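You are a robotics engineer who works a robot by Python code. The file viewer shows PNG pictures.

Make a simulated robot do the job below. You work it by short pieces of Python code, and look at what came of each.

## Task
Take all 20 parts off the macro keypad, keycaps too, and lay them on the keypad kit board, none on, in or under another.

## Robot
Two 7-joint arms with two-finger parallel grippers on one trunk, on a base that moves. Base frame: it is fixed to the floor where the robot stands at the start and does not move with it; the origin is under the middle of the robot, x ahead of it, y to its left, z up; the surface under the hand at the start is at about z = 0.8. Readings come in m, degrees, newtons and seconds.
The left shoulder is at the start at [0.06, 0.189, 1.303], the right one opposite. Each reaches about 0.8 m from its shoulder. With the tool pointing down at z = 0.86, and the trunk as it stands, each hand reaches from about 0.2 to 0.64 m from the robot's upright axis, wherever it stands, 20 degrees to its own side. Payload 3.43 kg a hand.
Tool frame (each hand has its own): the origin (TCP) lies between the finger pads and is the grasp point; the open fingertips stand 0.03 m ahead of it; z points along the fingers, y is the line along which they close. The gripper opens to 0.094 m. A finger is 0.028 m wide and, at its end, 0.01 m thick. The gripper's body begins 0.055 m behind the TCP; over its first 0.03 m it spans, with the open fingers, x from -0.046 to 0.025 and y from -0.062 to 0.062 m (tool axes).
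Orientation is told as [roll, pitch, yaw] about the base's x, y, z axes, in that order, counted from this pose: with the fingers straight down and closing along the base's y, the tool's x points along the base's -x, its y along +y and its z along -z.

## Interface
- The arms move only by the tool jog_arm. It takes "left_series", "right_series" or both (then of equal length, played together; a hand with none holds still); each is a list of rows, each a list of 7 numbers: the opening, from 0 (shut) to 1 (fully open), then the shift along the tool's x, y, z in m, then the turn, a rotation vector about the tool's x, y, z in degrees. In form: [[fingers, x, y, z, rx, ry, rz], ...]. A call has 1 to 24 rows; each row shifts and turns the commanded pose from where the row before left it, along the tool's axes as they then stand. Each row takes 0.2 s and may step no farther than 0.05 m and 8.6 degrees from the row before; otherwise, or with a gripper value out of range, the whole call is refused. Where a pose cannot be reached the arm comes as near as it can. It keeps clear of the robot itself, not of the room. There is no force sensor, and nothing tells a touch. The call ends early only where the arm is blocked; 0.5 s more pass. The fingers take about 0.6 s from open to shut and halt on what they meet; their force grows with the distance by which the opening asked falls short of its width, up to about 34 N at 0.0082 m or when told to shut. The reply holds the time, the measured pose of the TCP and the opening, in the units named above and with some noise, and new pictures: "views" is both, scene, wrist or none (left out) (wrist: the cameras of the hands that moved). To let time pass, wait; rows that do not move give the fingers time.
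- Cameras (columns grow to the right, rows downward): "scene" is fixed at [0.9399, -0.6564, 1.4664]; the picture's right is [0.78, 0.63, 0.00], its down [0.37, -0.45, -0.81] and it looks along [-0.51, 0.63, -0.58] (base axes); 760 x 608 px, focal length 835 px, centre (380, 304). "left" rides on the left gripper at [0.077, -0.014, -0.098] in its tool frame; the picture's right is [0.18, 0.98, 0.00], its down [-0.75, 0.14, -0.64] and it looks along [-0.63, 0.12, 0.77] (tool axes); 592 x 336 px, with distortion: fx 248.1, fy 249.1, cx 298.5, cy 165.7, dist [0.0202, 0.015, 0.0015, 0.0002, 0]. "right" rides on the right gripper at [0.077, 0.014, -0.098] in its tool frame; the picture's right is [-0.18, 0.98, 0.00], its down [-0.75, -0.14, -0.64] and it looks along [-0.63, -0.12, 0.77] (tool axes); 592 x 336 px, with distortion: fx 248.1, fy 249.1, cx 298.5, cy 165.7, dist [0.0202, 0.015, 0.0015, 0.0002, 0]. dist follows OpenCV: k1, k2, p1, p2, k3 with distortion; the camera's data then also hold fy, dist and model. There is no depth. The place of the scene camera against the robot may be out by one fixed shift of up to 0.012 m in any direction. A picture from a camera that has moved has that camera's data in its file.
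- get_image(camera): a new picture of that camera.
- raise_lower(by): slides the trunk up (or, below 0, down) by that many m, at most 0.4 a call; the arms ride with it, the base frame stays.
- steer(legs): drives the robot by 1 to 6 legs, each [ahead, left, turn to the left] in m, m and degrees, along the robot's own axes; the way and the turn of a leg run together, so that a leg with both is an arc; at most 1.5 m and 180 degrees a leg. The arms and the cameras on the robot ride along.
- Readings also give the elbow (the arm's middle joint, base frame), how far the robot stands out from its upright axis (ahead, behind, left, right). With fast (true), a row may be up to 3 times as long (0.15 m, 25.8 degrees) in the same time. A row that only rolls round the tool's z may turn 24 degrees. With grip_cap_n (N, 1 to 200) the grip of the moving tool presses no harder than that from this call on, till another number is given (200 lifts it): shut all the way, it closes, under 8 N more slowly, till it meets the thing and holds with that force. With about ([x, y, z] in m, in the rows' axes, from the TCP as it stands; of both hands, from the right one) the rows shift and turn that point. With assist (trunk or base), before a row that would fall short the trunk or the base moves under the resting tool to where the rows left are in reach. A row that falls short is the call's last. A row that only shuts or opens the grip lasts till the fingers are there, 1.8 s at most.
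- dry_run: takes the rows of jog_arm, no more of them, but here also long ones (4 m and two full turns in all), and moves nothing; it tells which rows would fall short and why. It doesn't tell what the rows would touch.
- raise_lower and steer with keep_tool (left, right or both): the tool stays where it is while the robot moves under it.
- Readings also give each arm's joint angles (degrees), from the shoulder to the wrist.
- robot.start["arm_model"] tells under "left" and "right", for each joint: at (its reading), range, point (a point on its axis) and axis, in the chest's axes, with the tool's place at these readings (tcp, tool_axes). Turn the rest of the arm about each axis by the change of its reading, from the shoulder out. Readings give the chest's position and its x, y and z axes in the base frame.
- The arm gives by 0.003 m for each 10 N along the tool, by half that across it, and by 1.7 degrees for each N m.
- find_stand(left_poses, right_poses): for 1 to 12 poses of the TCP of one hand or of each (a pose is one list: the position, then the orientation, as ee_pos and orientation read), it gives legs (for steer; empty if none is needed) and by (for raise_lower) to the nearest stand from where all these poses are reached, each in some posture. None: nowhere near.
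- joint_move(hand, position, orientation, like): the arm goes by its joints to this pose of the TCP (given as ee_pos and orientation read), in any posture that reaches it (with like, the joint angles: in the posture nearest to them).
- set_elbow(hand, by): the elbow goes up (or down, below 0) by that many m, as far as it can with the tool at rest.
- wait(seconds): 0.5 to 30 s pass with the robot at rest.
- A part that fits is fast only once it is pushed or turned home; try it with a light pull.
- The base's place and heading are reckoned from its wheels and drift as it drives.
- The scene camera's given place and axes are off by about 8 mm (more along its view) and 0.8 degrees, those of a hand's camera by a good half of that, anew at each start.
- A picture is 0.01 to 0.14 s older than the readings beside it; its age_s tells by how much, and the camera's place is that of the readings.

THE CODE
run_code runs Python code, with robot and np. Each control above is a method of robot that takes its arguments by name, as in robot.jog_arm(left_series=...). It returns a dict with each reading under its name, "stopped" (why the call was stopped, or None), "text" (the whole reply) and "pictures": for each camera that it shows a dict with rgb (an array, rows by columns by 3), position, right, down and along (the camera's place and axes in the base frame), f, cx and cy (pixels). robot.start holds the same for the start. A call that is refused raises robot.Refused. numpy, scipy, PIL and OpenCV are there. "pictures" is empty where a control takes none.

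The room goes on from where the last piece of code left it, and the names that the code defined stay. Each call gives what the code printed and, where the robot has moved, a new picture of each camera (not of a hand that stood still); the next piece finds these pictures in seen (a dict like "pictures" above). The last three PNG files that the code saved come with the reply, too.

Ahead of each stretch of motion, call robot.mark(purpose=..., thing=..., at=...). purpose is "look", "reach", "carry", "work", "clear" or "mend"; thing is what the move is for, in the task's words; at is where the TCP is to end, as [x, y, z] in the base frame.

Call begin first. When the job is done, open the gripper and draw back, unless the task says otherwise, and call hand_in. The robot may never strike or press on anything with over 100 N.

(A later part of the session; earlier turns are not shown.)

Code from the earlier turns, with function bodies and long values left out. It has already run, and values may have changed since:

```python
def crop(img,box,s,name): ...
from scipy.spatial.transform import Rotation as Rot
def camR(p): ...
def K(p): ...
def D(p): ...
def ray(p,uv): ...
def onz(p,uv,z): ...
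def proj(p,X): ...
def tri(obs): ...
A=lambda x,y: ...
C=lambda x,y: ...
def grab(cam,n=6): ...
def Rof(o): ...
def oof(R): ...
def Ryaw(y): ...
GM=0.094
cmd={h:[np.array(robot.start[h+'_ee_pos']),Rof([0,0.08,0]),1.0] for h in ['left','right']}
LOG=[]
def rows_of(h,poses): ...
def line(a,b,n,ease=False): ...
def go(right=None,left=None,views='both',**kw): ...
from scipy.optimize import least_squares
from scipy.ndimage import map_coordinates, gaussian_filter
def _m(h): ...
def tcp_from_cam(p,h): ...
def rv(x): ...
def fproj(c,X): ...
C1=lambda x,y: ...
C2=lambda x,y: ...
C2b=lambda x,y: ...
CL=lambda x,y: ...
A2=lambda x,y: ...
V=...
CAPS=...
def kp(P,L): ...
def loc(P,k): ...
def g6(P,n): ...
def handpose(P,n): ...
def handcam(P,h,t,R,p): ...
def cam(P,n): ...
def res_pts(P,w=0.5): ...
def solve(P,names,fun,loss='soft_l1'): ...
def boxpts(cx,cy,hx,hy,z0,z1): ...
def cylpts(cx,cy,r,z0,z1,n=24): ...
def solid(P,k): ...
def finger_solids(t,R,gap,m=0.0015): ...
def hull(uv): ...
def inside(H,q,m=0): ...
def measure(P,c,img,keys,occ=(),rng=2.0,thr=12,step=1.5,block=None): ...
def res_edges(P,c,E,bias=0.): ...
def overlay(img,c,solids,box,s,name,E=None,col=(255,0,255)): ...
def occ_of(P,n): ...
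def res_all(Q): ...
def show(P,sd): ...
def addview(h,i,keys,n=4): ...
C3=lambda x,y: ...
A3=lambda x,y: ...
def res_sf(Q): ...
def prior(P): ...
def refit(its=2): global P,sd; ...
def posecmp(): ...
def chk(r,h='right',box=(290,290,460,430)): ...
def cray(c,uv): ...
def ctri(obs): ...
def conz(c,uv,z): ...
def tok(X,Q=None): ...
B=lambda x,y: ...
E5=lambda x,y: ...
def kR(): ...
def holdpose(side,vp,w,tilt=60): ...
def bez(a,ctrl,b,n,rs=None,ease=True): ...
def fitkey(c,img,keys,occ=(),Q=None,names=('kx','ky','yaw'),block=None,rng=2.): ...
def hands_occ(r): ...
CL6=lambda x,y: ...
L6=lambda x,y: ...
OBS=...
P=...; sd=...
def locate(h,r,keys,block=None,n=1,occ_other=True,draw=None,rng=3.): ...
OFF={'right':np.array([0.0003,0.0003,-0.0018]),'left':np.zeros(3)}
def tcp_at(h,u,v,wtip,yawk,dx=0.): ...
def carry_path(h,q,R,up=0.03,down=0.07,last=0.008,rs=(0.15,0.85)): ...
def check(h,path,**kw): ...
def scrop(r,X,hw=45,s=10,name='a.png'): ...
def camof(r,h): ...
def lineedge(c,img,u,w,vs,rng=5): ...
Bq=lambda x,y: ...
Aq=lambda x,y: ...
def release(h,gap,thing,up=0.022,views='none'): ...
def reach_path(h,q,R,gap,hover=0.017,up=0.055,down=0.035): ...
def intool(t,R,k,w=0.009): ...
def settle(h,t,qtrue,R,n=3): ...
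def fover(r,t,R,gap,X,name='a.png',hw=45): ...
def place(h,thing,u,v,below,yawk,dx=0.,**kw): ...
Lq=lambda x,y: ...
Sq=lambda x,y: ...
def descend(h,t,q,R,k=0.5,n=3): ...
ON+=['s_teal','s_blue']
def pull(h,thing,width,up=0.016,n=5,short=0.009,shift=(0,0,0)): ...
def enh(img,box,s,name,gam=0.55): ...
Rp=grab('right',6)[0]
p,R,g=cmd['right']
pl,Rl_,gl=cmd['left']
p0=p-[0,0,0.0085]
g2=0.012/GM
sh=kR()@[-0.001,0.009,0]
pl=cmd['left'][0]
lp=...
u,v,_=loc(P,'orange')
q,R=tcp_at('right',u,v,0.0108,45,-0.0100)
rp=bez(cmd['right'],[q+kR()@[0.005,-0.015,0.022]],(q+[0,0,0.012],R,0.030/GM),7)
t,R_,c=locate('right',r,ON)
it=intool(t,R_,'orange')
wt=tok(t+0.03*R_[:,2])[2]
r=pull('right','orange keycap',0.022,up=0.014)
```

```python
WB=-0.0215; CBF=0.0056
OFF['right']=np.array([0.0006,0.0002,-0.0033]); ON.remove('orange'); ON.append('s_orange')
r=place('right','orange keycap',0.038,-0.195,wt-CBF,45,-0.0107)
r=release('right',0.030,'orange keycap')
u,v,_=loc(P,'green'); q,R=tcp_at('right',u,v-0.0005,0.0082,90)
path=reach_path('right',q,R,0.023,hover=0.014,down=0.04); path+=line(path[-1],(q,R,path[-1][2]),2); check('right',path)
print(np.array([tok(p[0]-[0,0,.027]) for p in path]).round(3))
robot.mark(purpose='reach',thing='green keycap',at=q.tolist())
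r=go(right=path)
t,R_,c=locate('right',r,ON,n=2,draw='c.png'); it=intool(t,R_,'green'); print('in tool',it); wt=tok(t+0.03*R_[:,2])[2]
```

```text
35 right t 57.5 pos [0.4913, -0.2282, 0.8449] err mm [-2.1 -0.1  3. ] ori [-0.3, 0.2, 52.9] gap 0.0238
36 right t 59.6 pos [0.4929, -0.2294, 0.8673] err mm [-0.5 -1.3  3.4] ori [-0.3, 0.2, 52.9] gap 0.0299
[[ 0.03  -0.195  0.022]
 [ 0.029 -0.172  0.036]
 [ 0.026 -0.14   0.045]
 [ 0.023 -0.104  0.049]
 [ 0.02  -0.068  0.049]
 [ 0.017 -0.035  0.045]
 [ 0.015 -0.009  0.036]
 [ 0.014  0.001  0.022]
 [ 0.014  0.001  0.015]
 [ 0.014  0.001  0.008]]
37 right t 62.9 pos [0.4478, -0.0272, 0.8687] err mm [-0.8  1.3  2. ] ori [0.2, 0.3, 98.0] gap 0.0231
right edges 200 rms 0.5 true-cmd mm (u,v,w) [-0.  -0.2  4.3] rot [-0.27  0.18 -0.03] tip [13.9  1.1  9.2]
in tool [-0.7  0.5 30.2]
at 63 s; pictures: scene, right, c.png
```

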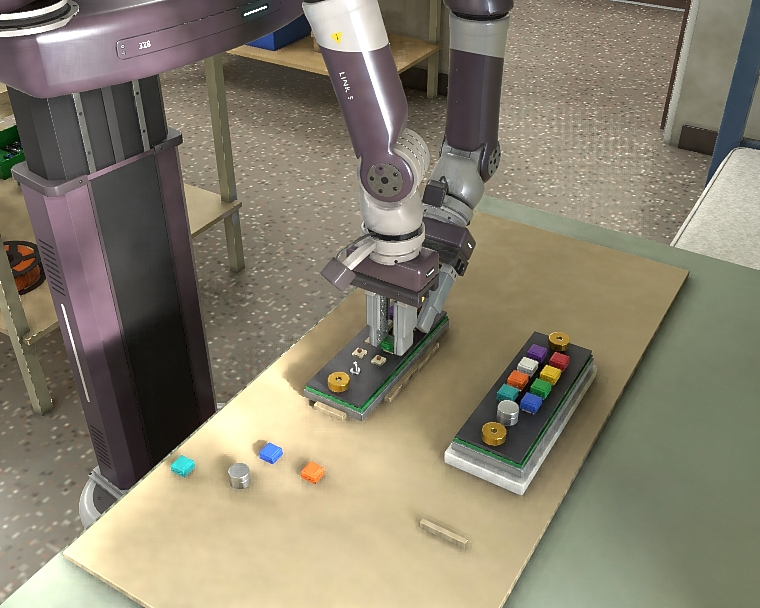

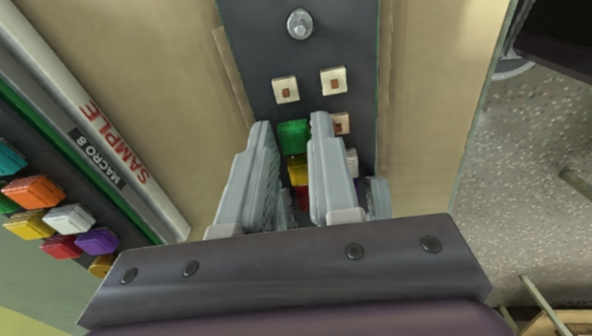

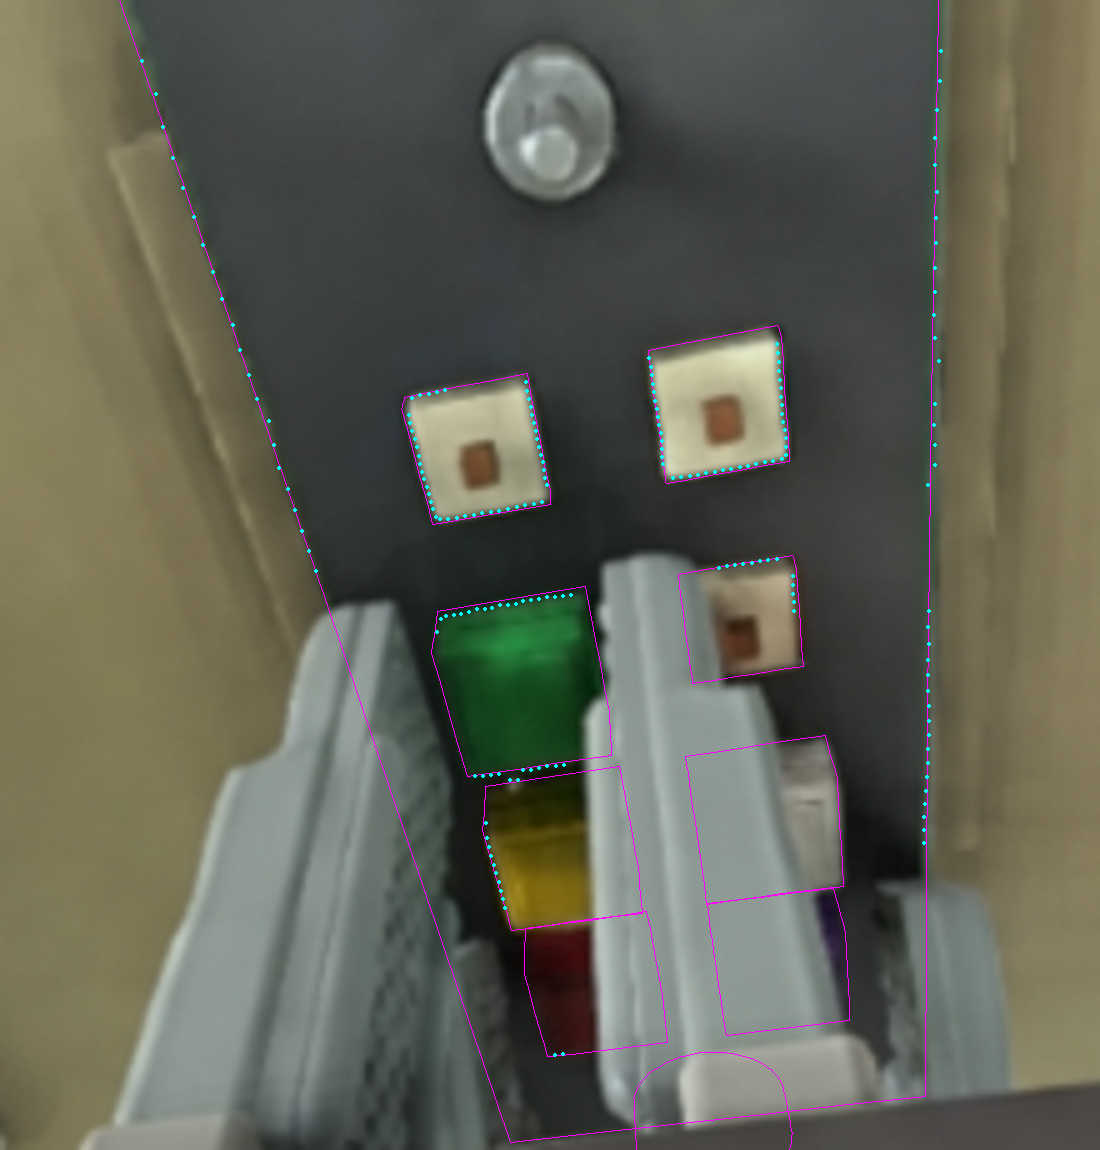

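```python
r=pull('right','green keycap',0.018,up=0.014)
crop(r['pictures']['right']['rgb'],(190,20,410,240),4,'c.png'); scrop(r,kp(P,[u,v,0.02]))
def seated(r,tol=0.8):
    "shift of the keypad in the scene picture"
    keys=[k for k in ON if k in('plate','nutR','nutL')]
    Q,E=fitkey(cam(P,0),r['pictures']['scene']['rgb'],keys,hands_occ(r),block=ON,rng=3.)
    d=kR().T@np.array([Q['kx']-P['kx'],Q['ky']-P['ky'],0]); print('keypad shift mm',(d[:2]*1e3).round(1),'deg',round(np.degrees(Q['yaw']-P['yaw']),2),len(E))
    return np.linalg.norm(d)<0.002
ok=seated(r)
assert ok and r['right_finger_gap']>0.016 and r['right_ee_pos'][2]>cmd['right'][0][2]-0.0005
ON.remove('green'); ON.append('s_green')
r=place('right','green keycap',0.084,-0.195,wt-0.0007-CBF,90,-0.0007)
```

```text
38 right t 65.0 pos [0.4485, -0.0285, 0.8835] err mm [-0.1 -0.   2.8] ori [0.2, 0.3, 98.0] gap 0.0167
keypad shift mm [ 1.6 -0.6] deg -1.43 73
39 right t 67.6 pos [0.5449, -0.2147, 0.8428] err mm [-0.7 -0.7  2.9] ori [0.2, 0.3, 98.0] gap 0.017
at 68 s; pictures: scene, right, c.png, a.png
```

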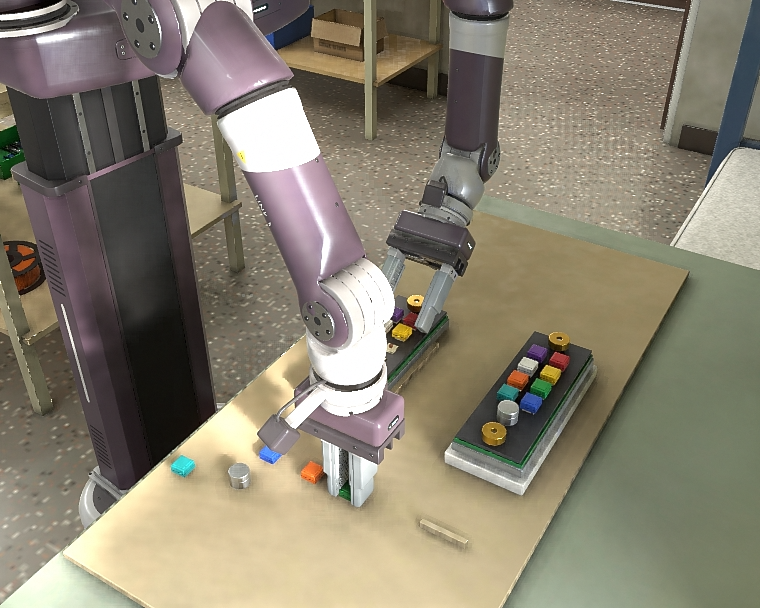

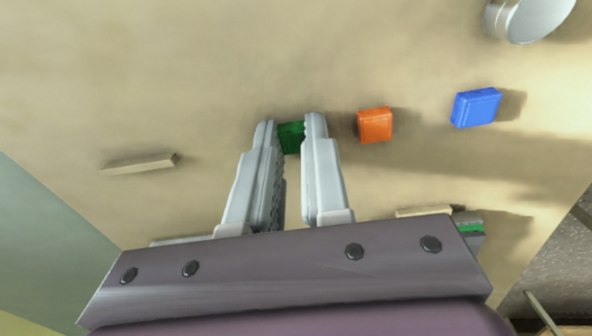

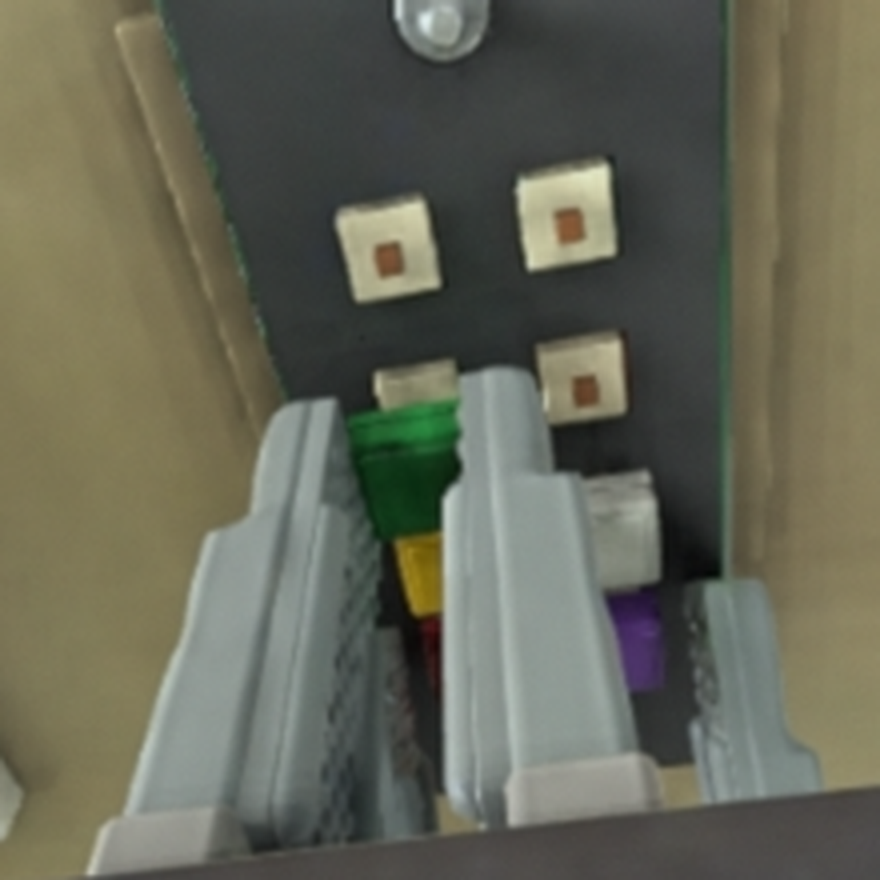

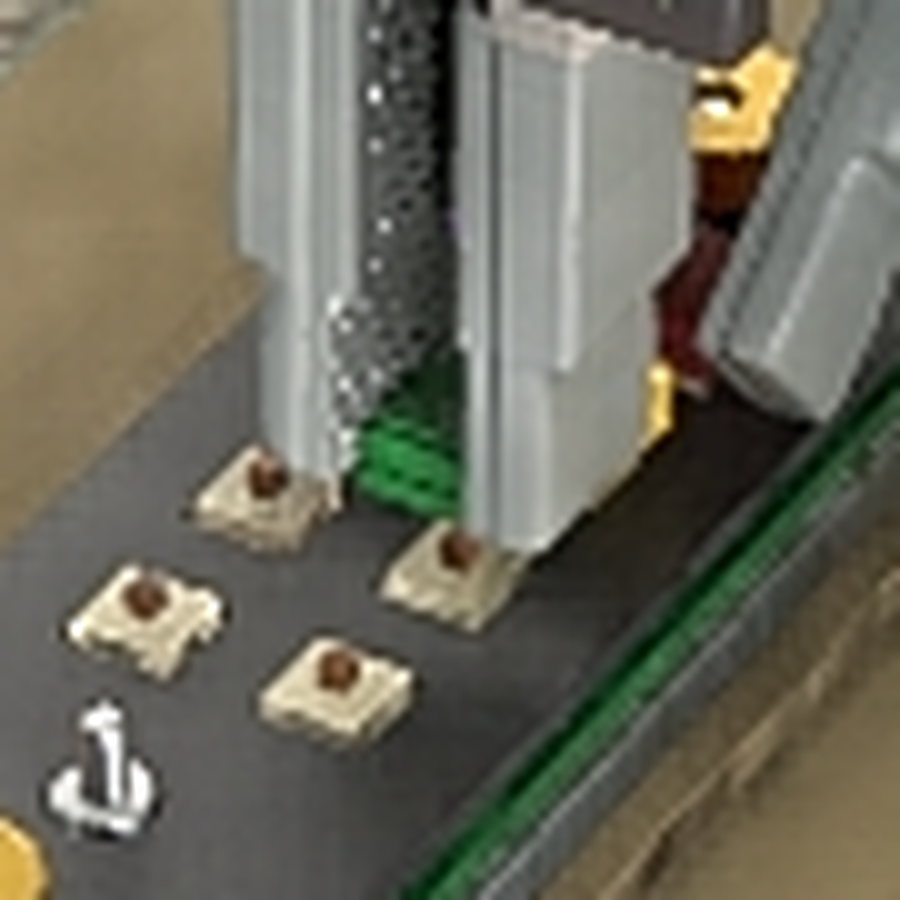

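```python
def with_yaw(path,y0,y1,r1=0.9):
    n=len(path); return [(p,Ryaw(np.degrees(P['yaw'])+y0+(y1-y0)*min(1,(i+1)/n/r1)),g) for i,(p,R,g) in enumerate(path)]
# phase of the nut's twelve flats, from the close view
def nut_phase(c,img,k):
    v=loc(P,k)[1]; th=np.radians(np.arange(0,360,2.5)); rs=np.arange(0.0105,0.0145,0.0001); out=[]
    for a in th:
        uv=fproj(c,kp(P,np.c_[rs*np.cos(a),v+rs*np.sin(a),0*rs+P['nt']]))
        f=img[...,0].astype(float)-img[...,2]; pr=map_coordinates(f,[uv[:,1],uv[:,0]],order=1); g=pr[:-6]-pr[6:]; out.append((rs[3:-3][np.argmax(g)],g.max()))
    out=np.array(out); m=np.sin(th)>0.0 if c['position'][1]<kp(P,loc(P,k))[1] else np.sin(th)<0
    A_=np.c_[np.ones(len(th)),np.cos(th),np.sin(th),np.cos(12*th),np.sin(12*th)][m]; x=np.linalg.lstsq(A_,out[m,0],rcond=None)[0]
    return x[0],np.hypot(x[3],x[4]),np.degrees(np.arctan2(x[4],x[3]))/12
print('radius, ripple, vertex angle',nut_phase(cam(P,5),V[5]['p']['rgb'],'nutR'),nut_phase(cam(P,3),V[3]['p']['rgb'],'nutR'),nut_phase(cam(P,6),V[6]['p']['rgb'],'nutL'))
r=release('right',0.024,'green keycap')
Y0=-150
u,v,_=loc(P,'nutR'); q,R=tcp_at('right',u,v,0.0085,Y0)
a=cmd['right']; b=(q+[0,0,0.02],R,0.030/GM)
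path=with_yaw(bez(a,[a[0]+[0,0,0.06],b[0]+[0,0,0.03]],b,14),90,Y0,0.95)
stroke=[(q,Ryaw(np.degrees(P['yaw'])+y),.2) for y in np.arange(Y0,171,80)]
print(robot.dry_run(right_series=rows_of('right',path[1::2]))['text'])
print(robot.dry_run(right_series=rows_of('right',path[1::2]+stroke))['text'])
```

```text
radius, ripple, vertex angle (np.float64(0.01227563585813281), np.float64(0.00014665252629829023), np.float64(-0.6562720752386174)) (np.float64(0.012302640412695392), np.float64(0.00010579578739114083), np.float64(2.017067105153857)) (np.float64(0.01237838046586962), np.float64(8.449251329841624e-05), np.float64(-0.18292537534376482))
40 right t 69.1 pos [0.5447, -0.2147, 0.8643] err mm [-0.9 -0.7  2.4] ori [0.2, 0.3, 98.0] gap 0.0238
every row is in reach
every row is in reach
at 69 s; pictures: scene, right
```

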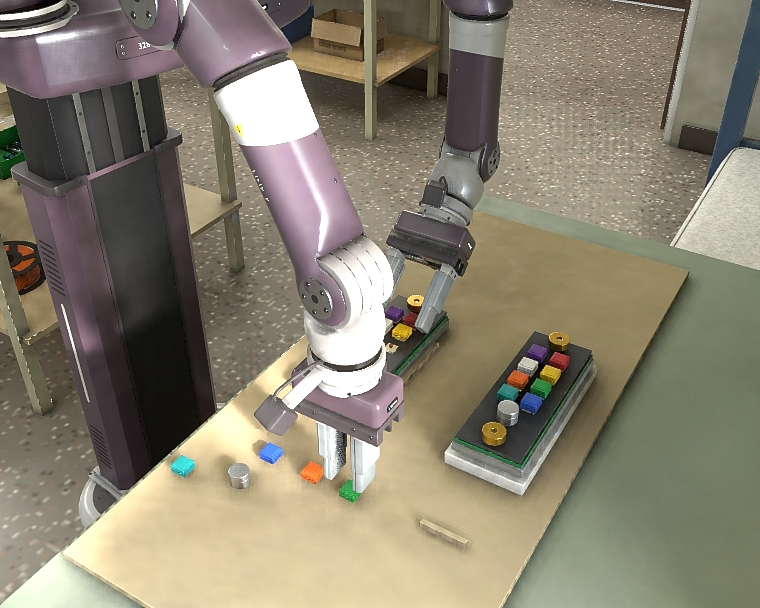

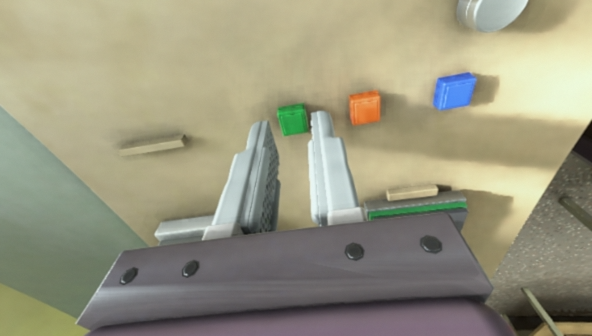

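```python
Y0=-135
q,R=tcp_at('right',u,v,0.0085,Y0); b=(q+[0,0,0.016],R,0.030/GM)
path=with_yaw(bez(a,[a[0]+[0,0,0.06],b[0]+[0,0,0.035]],b,13),90,Y0,0.95)
print(np.array([tok(p[0]-[0,0,.027]) for p in path]).round(3))
robot.mark(purpose='reach',thing='right thumb nut',at=q.tolist())
r=go(right=path,fast=True); print(r['right_joint angles'])
t,R_,c=locate('right',r,ON,n=3,draw='c.png'); print('in tool',intool(t,R_,'nutR'))
fover(r,t,R_,r['right_finger_gap'],kp(P,[u,v,0.02]))
```

```text
[[ 0.084 -0.195  0.011]
 [ 0.082 -0.192  0.02 ]
 [ 0.077 -0.186  0.03 ]
 [ 0.07  -0.177  0.038]
 [ 0.061 -0.166  0.044]
 [ 0.051 -0.153  0.048]
 [ 0.041 -0.14   0.049]
 [ 0.031 -0.127  0.049]
 [ 0.022 -0.115  0.047]
 [ 0.013 -0.104  0.044]
 [ 0.006 -0.095  0.039]
 [ 0.002 -0.09   0.032]
 [ 0.001 -0.088  0.024]]
41 right t 72.3 pos [0.445, -0.1196, 0.8861] err mm [-2.6 -0.8  3.1] ori [0.2, -0.1, -127.1] gap 0.0301
[-10.4, 57.7, 33.8, 74.6, -0.7, 14.0, 138.1]
right edges 347 rms 0.57 true-cmd mm (u,v,w) [-2.9  0.3  0. ] rot [-0.24  0.11 -0.07] tip [ -2.3 -87.7  21.2]
in tool [ 1.5  1.9 42.2]
at 72 s; pictures: scene, right, c.png, a.png
```

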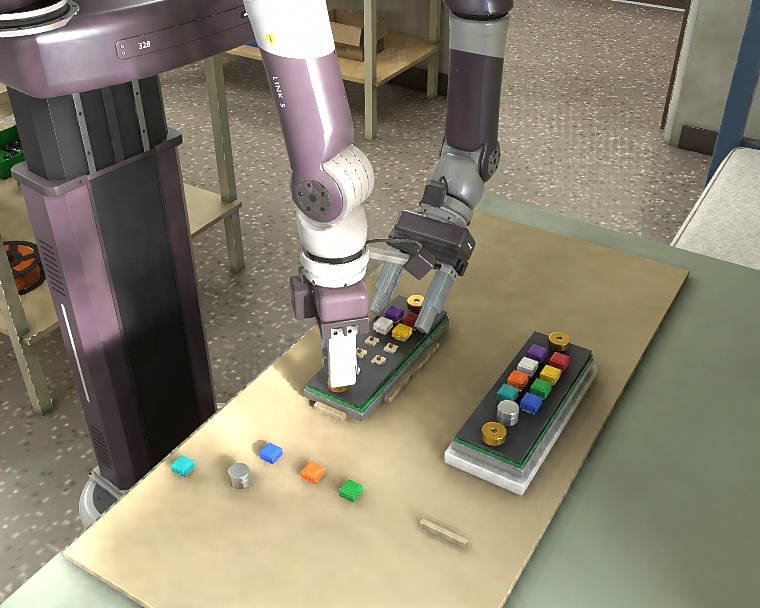

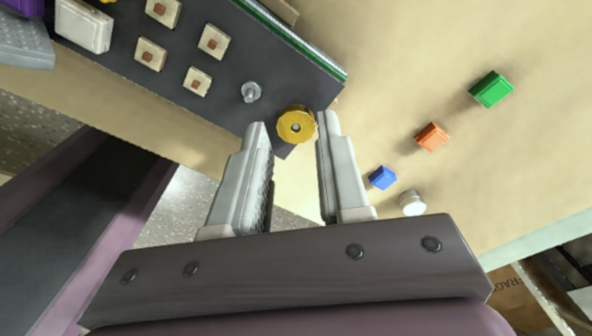

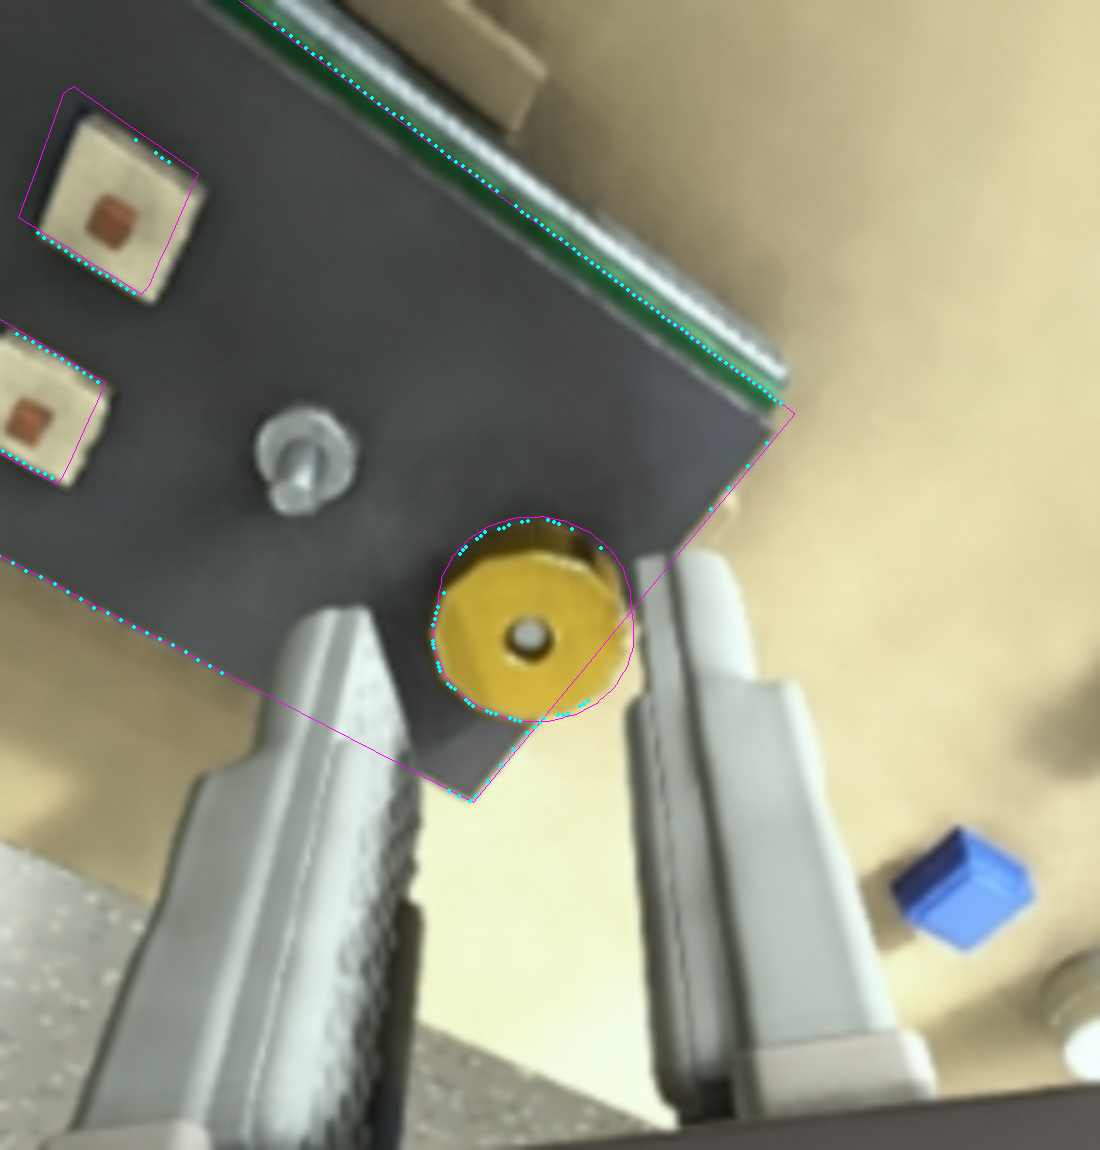

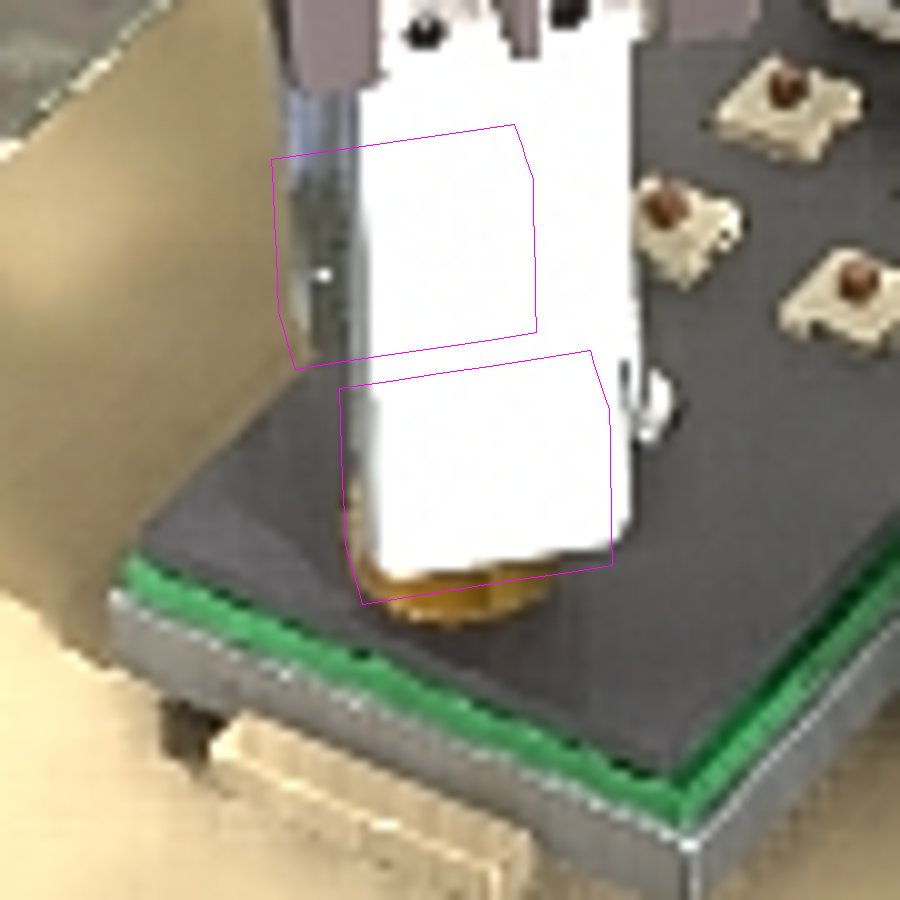

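```python
_solid=solid
def solid(P,k):
    if k=='plate': return np.array(boxpts(0,0,P['a'],P['b'],P['pt']-0.003,P['pt']))
    if k.startswith('m_'):
        u,v,_=loc(P,k[2:]); return np.array(boxpts(u,v,P['mw'],P['mw'],P['st'],P['mt']))
    if k=='pcb': return np.array(boxpts(0,0,P['pa'],P['pb'],P['ptop']-0.002,P['ptop']))
    return _solid(P,k)
_measure=measure
def measure(P,c,img,keys,occ=(),rng=2.0,thr=12,step=1.5,block=None):
    block=list(keys if block is None else block)
    E=_measure(P,c,img,keys,occ,rng,thr,step,block)
    E=[e for e in E if not((e[0] in('plate','pcb') or e[0].startswith('s_')) and not(e[1]%2 and e[2]%2))]
    st=['m_'+k[2:] for k in keys if k.startswith('s_')]
    if st and c['K'][0,0]<400: E+=_measure(P,c,img,st,occ,min(rng,2.0),thr,step,[k for k in block if k in CAPS])
    return E
P.update(pt=0.001,mw=0.002,mt=0.0077,sw=0.0066)
caps=list(CAPS)
def keys_wo(off): return [k for k in caps if k not in off]+['s_'+k for k in off]+['nutR','nutL','plate']
new=[('right',12,[]),('right',17,['teal']),('right',22,['teal','blue']),('right',32,['teal','blue']),('left',32,['teal','blue']),('right',37,['teal','blue','orange']),('right',41,['teal','blue','orange','green'])]
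for h,i,off in new:
    n=addview(h,i,[k for k in keys_wo(off) if not(k=='nutL' and h=='right')])
    if h=='right': V[n]['t']=(V[n]['t']+LOG[i]['cmd'][h][0]-np.array([0.0008,0,-0.003]))/2
def occ_of(P,n):
    v=V[n]
    if v['h']=='scene': return []
    r=LOG[v['i']]['r']; occ=finger_solids(*handpose(P,n),r[v['h']+'_finger_gap']); c=cam(P,n); o='left' if v['h']=='right' else 'right'
    for S in finger_solids(np.array(r[o+'_ee_pos']),Rof(r[o+'_orientation']),r[o+'_finger_gap'],0.003):
        Z=(S-c['position'])@c['R'].T
        if (Z[:,2]>0.03).all() and (np.abs(Z[:,:2]/Z[:,2:])<2.2).all(): occ.append(S)
    return occ
OBS=[o for o in OBS if not o[1].startswith('pl')]
Pold=dict(P)
import time; t0=time.time()
def prior(P):
    r=[g6(P,'scene')/([.01]*3+[.012]*3),g6(P,'right')/([.003]*3+[.008]*3),g6(P,'left')/([.003]*3+[.008]*3)]
    r+=[g6(P,f'v{n}_')/([.0008]*3+[.0015]*3) for n in range(len(V)) if V[n]['h']!='scene']
    r+=[[(P['fw']-.0137)/.0005,(P['fz']-.03)/.0003,(P['ct']-0.0142)/1e-4,(P['sb']-.0005)/1e-4]]
    return np.concatenate(r)
refit(2); print(time.time()-t0)
print(' '.join(f"{k}={P[k]*1e3:.1f}({sd[k]*1e3:.1f})" for k in sd if not k.startswith('v') or k=='v0')); posecmp()
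n=len(V)-1; overlay(V[n]['p']['rgb'],cam(P,n),[kp(P,solid(P,k)) for k in V[n]['keys']],(100,0,400,200),5,'a.png',V[n]['E'])
t,R_=handpose(P,n); print(intool(t,R_,'nutR'))
```

```text
[(202, 0.45), (213, 0.71), (202, 0.42), (319, 0.44), (316, 0.56), (231, 0.32), (403, 0.41), (206, 0.75), (195, 0.3), (150, 0.34), (213, 0.55), (414, 0.44), (172, 0.53), (243, 0.6)]
[(213, 0.4), (191, 0.39), (214, 0.26), (317, 0.34), (305, 0.49), (237, 0.3), (411, 0.35), (193, 0.36), (202, 0.29), (178, 0.36), (212, 0.37), (419, 0.38), (173, 0.35), (241, 0.42)]
247.21788787841797
kx=434.9(0.3) ky=-31.8(0.3) kz=831.6(0.6) yaw=138.9(2.3) a=36.2(0.1) b=101.3(0.2) pit=26.8(0.1) v0=-24.9(0.1) ct=14.2(0.1) cs=13.0(0.3) cb=4.0(0.3) cw=8.9(0.0) cw2=7.5(0.4) kv=-54.3(0.2) kr=10.8(0.1) kt=19.6(0.3) nv=88.1(0.2) nr=12.2(0.0) nt=14.2(0.3) nb=5.9(0.3) fw=13.6(0.1) fz=29.9(0.3) scene0=-13.5(3.3) scene1=22.1(2.3) scene2=-7.8(5.0) scene3=-2.1(2.9) scene4=-8.2(4.4) scene5=5.7(3.2) right0=3.7(0.3) right1=5.2(0.3) right2=3.3(0.5) right3=9.7(1.3) right4=-4.5(1.4) right5=0.5(2.3) left0=-7.8(0.5) left1=1.1(0.4) left2=4.3(0.6) left3=-8.3(2.1) left4=-0.1(2.2) left5=-13.6(2.3) bscene=13.1(53.3) bright=53.6(41.5) bleft=160.0(44.7) sw=6.4(0.1) sb=0.5(0.1) st=3.4(0.3) pt=0.2(0.3) mw=1.7(0.1) mt=7.9(0.4)
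1 right [ 0.3203 -0.1404  1.1376] cam [ 1.4 -1.2  3.1] read [-0.  -1.6  1.7] cmd [-0.  -1.6  1.7]
2 right [ 0.3908 -0.1124  1.0221] cam [2.7 1.1 2.5] read [0.7 0.5 0.5] cmd [ 1.  -0.4  0.5]
3 right [ 0.4449 -0.0908  0.9354] cam [ 1.  -0.5  0.2] read [-1.8  0.7 -0.4] cmd [ 0.6 -0.1 -0.4]
4 left [0.3981 0.113  1.1313] cam [ 1.2 -1.  -1.9] read [-0.   1.  -0.2] cmd [-0.   1.  -0.2]
5 right [ 0.4436 -0.0855  0.8722] cam [-0.5 -0.4  1.1] read [-1.2 -0.  -0.7] cmd [ 0.   0.6 -2.2]
6 left [0.4261 0.0389 0.8959] cam [-0.8  0.2 -0.3] read [-0.6  1.2  1.4] cmd [0.2 0.2 0.6]
7 right [ 0.4178 -0.0668  0.8857] cam [-0.2  0.5 -0.9] read [-1.7  0.1 -2.6] cmd [ 1.5  0.7 -2.7]
8 right [ 0.4507 -0.0559  0.8855] cam [ 0.7  0.1 -0.9] read [-1.   0.1 -1. ] cmd [ 1.7 -0.5 -2.5]
9 right [ 0.4512 -0.0559  0.8738] cam [-0.8 -0.5 -0.1] read [-1.4 -0.4 -0.7] cmd [ 0.6  0.2 -3.1]
10 right [ 0.4141 -0.0395  0.8853] cam [0.2 1.2 0.1] read [-0.4  1.  -1.1] cmd [ 1.5 -0.3 -3.8]
11 left [0.426  0.0317 0.8627] cam [ 0.  -1.2 -0.7] read [-0.7 -0.1 -0.2] cmd [-0.7 -1.  -5.1]
12 right [ 0.4485 -0.0286  0.8708] cam [-0.1  0.7 -0.3] read [-0.7  1.4 -2.1] cmd [ 0.1  0.2 -4.1]
13 right [ 0.4463 -0.1186  0.8849] cam [ 1.3 -1.5  0.9] read [-1.3 -1.   1.2] cmd [ 1.3 -0.2 -1.9]
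[ 0.3  0.8 44.2]
at 72 s; pictures: a.png
```

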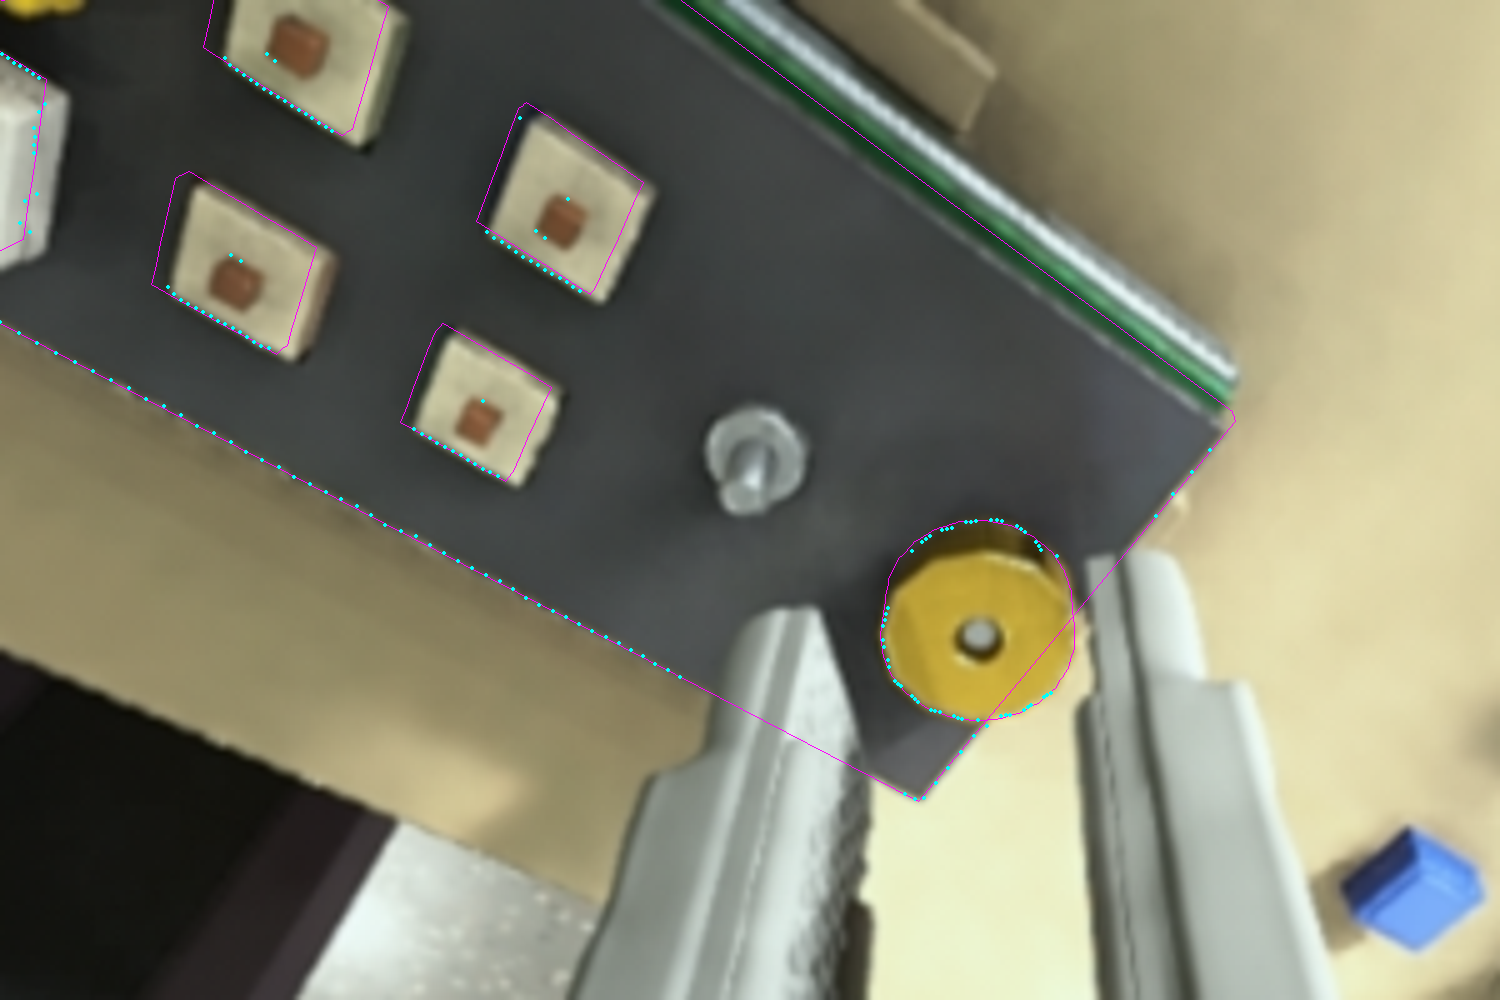

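```python
V.pop()
def locate(h,r,keys,block=None,n=1,draw=None,box=(190,0,410,230),starts=(0,.003,-.003)):
    "hand pose against the keypad model from the hand camera"
    p=r['pictures'][h] if (n==1 and h in r['pictures']) else grab(h,n)[0]
    t0=(np.array(r[h+'_ee_pos'])+tcp_from_cam(p,h)[0])/2+([0.0004,0,0.0007] if h=='right' else [0.0002,0,0.0002]); R0=tcp_from_cam(p,h)[1]
    o='left' if h=='right' else 'right'; pose=lambda x:(t0+x[:3],rv(x[3:])@R0); best=None
    for dz in starts:
        x=np.array([0,0,dz,0,0,0.])
        for it in range(4):
            occ=finger_solids(*pose(x),r[h+'_finger_gap']); c=handcam(P,h,*pose(x),p)
            for S in finger_solids(np.array(r[o+'_ee_pos']),Rof(r[o+'_orientation']),r[o+'_finger_gap'],0.003):
                Z=(S-c['position'])@c['R'].T
                if (Z[:,2]>0.03).all() and (np.abs(Z[:,:2]/Z[:,2:])<2.2).all(): occ.append(S)
            E=measure(P,c,p['rgb'],keys,occ,rng=[3,2.5,1.5,1.5][it],block=block)
            s=least_squares(lambda x:np.r_[res_edges(P,handcam(P,h,*pose(x),p),E,P['b'+h])/0.5,x/([.0015]*3+[.002]*3)],x,x_scale=1e-3,loss='cauchy',f_scale=1.5); x=s.x
        e=res_edges(P,handcam(P,h,*pose(x),p),E,P['b'+h]); sc_=(np.abs(e)<0.5).sum()
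        if best is None or sc_>best[0]: best=(sc_,x,E,e)
    sc_,x,E,e=best; t,R=pose(x); c=handcam(P,h,t,R,p)
    print(h,'edges',len(E),'good',sc_,'rms',e.std().round(2),'true-cmd mm (u,v,w)',(kR().T@(t-cmd[h][0])*1e3).round(1),'rot',np.degrees(Rot.from_matrix(R@cmd[h][1].T).as_rotvec()).round(2),'tip',(tok(t+0.03*R[:,2])*1e3).round(1))
    if draw: overlay(p['rgb'],c,[kp(P,solid(P,k)) for k in keys],box,5,draw,E)
    return t,R,c
t0=time.time()
t,R_,c=locate('right',LOG[41]['r'],ON,n=3,draw='c.png',box=(100,0,400,200),starts=(0,.003,.006)); print('in tool',intool(t,R_,'nutR'),time.time()-t0)
tl,Rl2,cl=locate('left',dict(LOG[41]['r'],pictures={}),ON,n=3,draw='b.png')
fover(LOG[41]['r'],t,R_,0.0301,kp(P,[u,v,0.02]))
```

```text
right edges 340 good 309 rms 0.31 true-cmd mm (u,v,w) [-0.4  1.4  4.2] rot [-0.3  -0.37  0.03] tip [  0.3 -86.7  25.5]
in tool [-1.2  0.6 46.5] 30.137011528015137
left edges 403 good 359 rms 0.37 true-cmd mm (u,v,w) [0.9 0.7 5.3] rot [-0.36 -0.17  0.16] tip [ 0.1 40.8 12.1]
at 72 s; pictures: c.png, b.png, a.png
```

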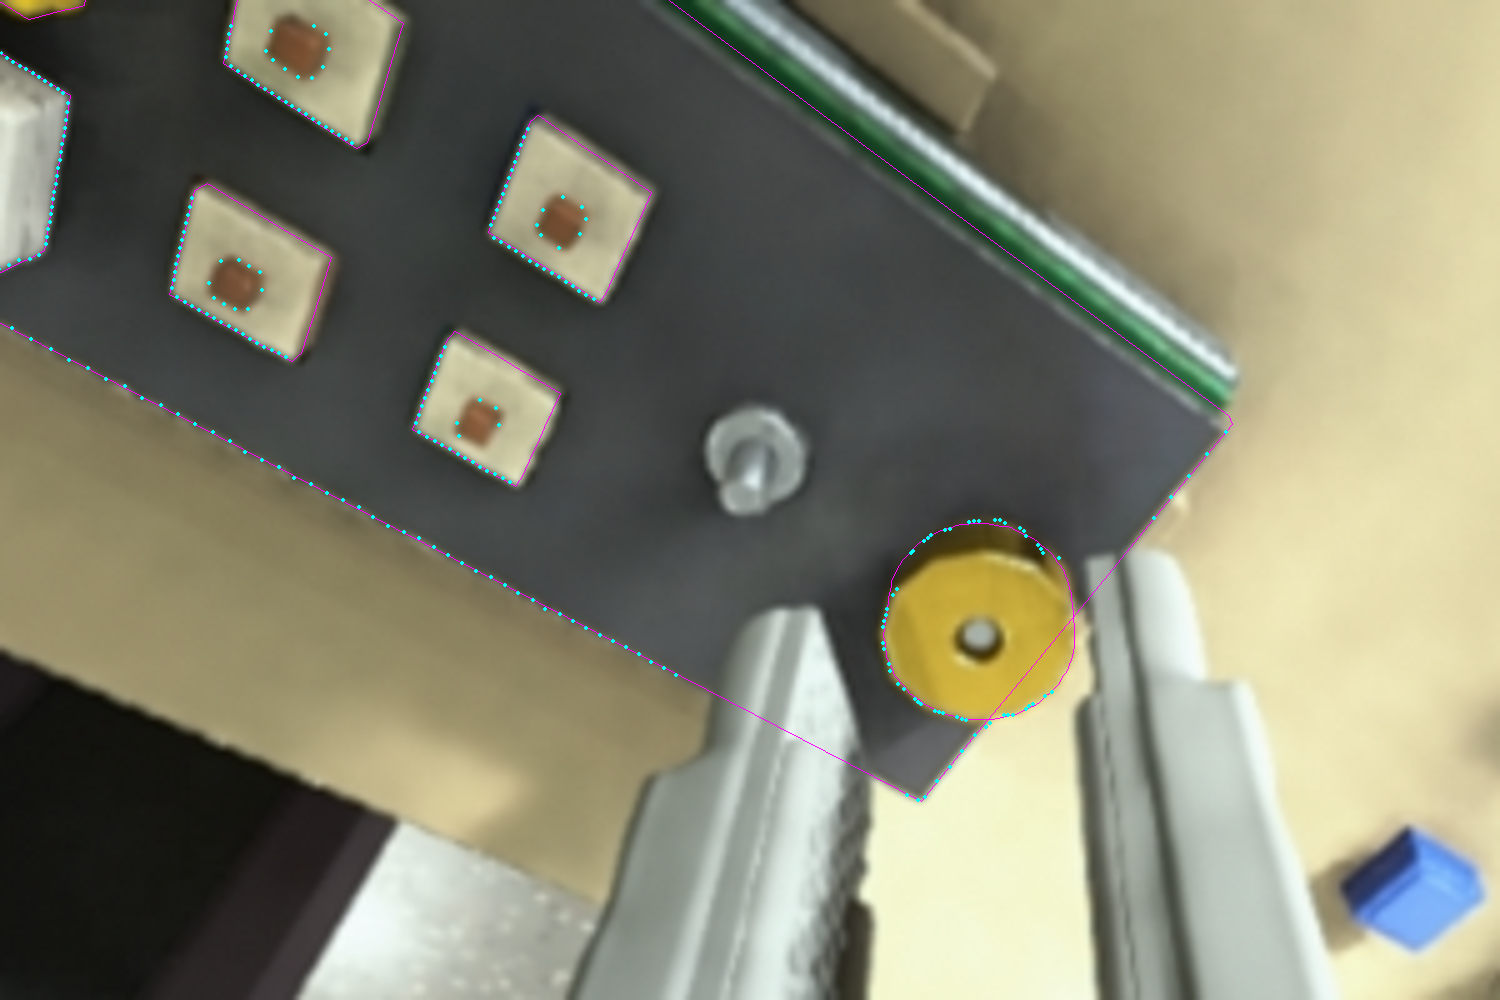

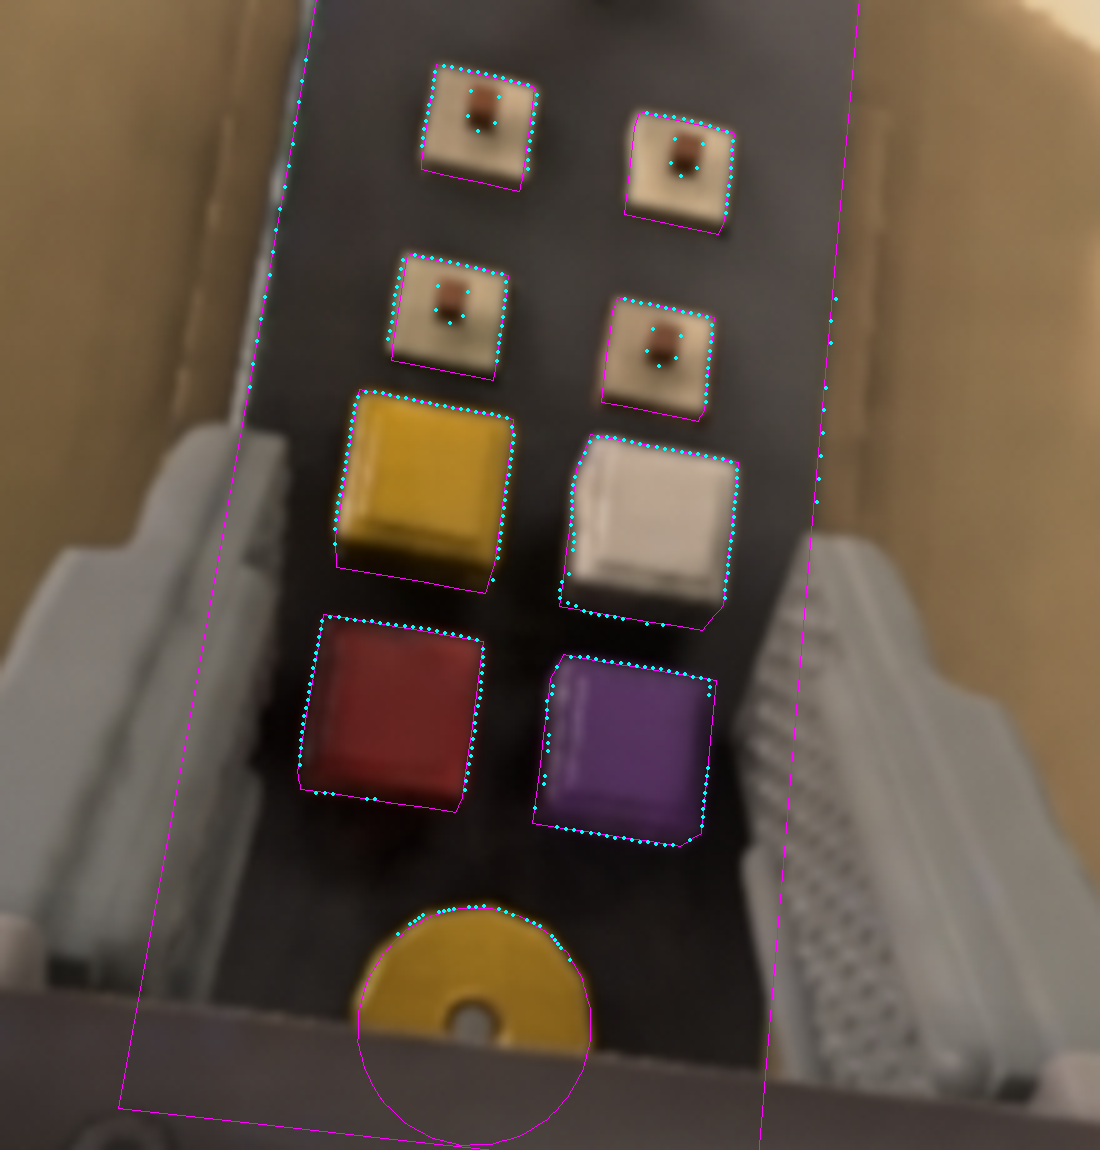

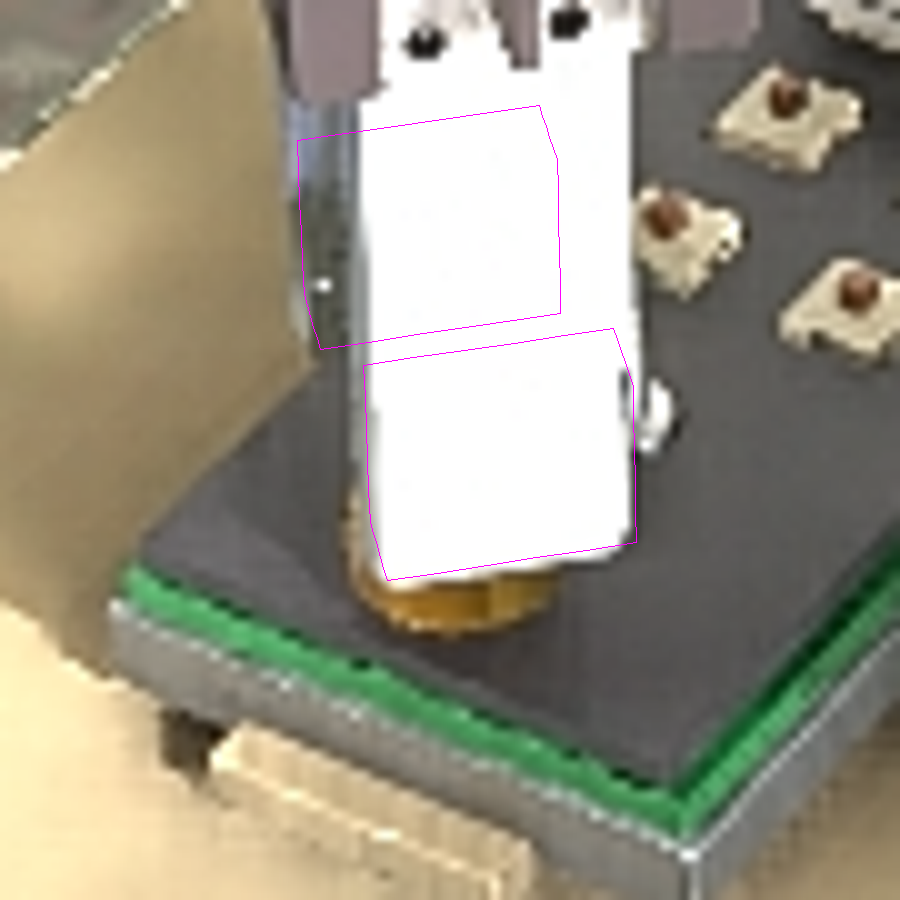

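```python
r=go(right=descend('right',t,q-[0,0,0.001],R,k=0.6))
t,R_,c=locate('right',r,ON,starts=(0.001,)); it=intool(t,R_,'nutR'); print('in tool',it)
assert np.abs(it[:2]).max()<1.6 and it[2]<31
YAW0=np.degrees(Pold['yaw'])
def yaw_of(R): return np.degrees(np.arctan2(-R[1,0],-R[0,0]))
def turn(h,deg,rise=0.,step=20.,g=None):
    p,R,g0=cmd[h]; g=g0 if g is None else g; n=int(np.ceil(abs(deg)/step))
    return [(p+[0,0,rise*(i+1)/n],Rot.from_euler('z',deg*(i+1)/n,degrees=True).as_matrix()@R,g) for i in range(n)]
p,R,g=cmd['right']; gn=0.013/GM
robot.mark(purpose='work',thing='right thumb nut: unscrew it',at=p.tolist())
r=go(right=[(p,R,gn)],views='both'); rg=r; Rg=grab('right',3)[0]
r=go(right=turn('right',90,0,15)); print(r['right_joint angles'])
crop(Rg['rgb'],(230,70,360,200),7,'b.png'); crop(r['pictures']['right']['rgb'],(230,70,360,200),7,'c.png'); scrop(r,kp(P,[u,v,0.01]))
t2,R2,c=locate('right',r,[k for k in ON if k!='nutR'],ON,starts=(0.001,))
```

```text
42 right t 73.3 pos [0.4449, -0.1206, 0.8695] err mm [-2.7 -0.9  3.8] ori [0.2, -0.2, -127.0] gap 0.0301
right edges 377 good 352 rms 0.3 true-cmd mm (u,v,w) [-0.9  1.   4.1] rot [-0.15 -0.78  0.05] tip [ -0.  -87.9   8.1]
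in tool [-0.1  0.2 29.1]
43 right t 73.9 pos [0.445, -0.1205, 0.8694] err mm [-2.6 -0.8  3.7] ori [0.2, -0.2, -127.0] gap 0.0237
44 right t 75.5 pos [0.4453, -0.1205, 0.8696] err mm [-2.3 -0.8  3.9] ori [0.1, -0.2, -37.2] gap 0.0237
[-10.2, 61.1, 33.2, 72.3, -0.4, 13.1, 47.8]
right edges 243 good 224 rms 0.29 true-cmd mm (u,v,w) [-1.9  1.2  4.5] rot [ 0.05 -1.6  -0.35] tip [ -0.6 -87.7   8.6]
at 75 s; pictures: scene, right, b.png, c.png, a.png
```

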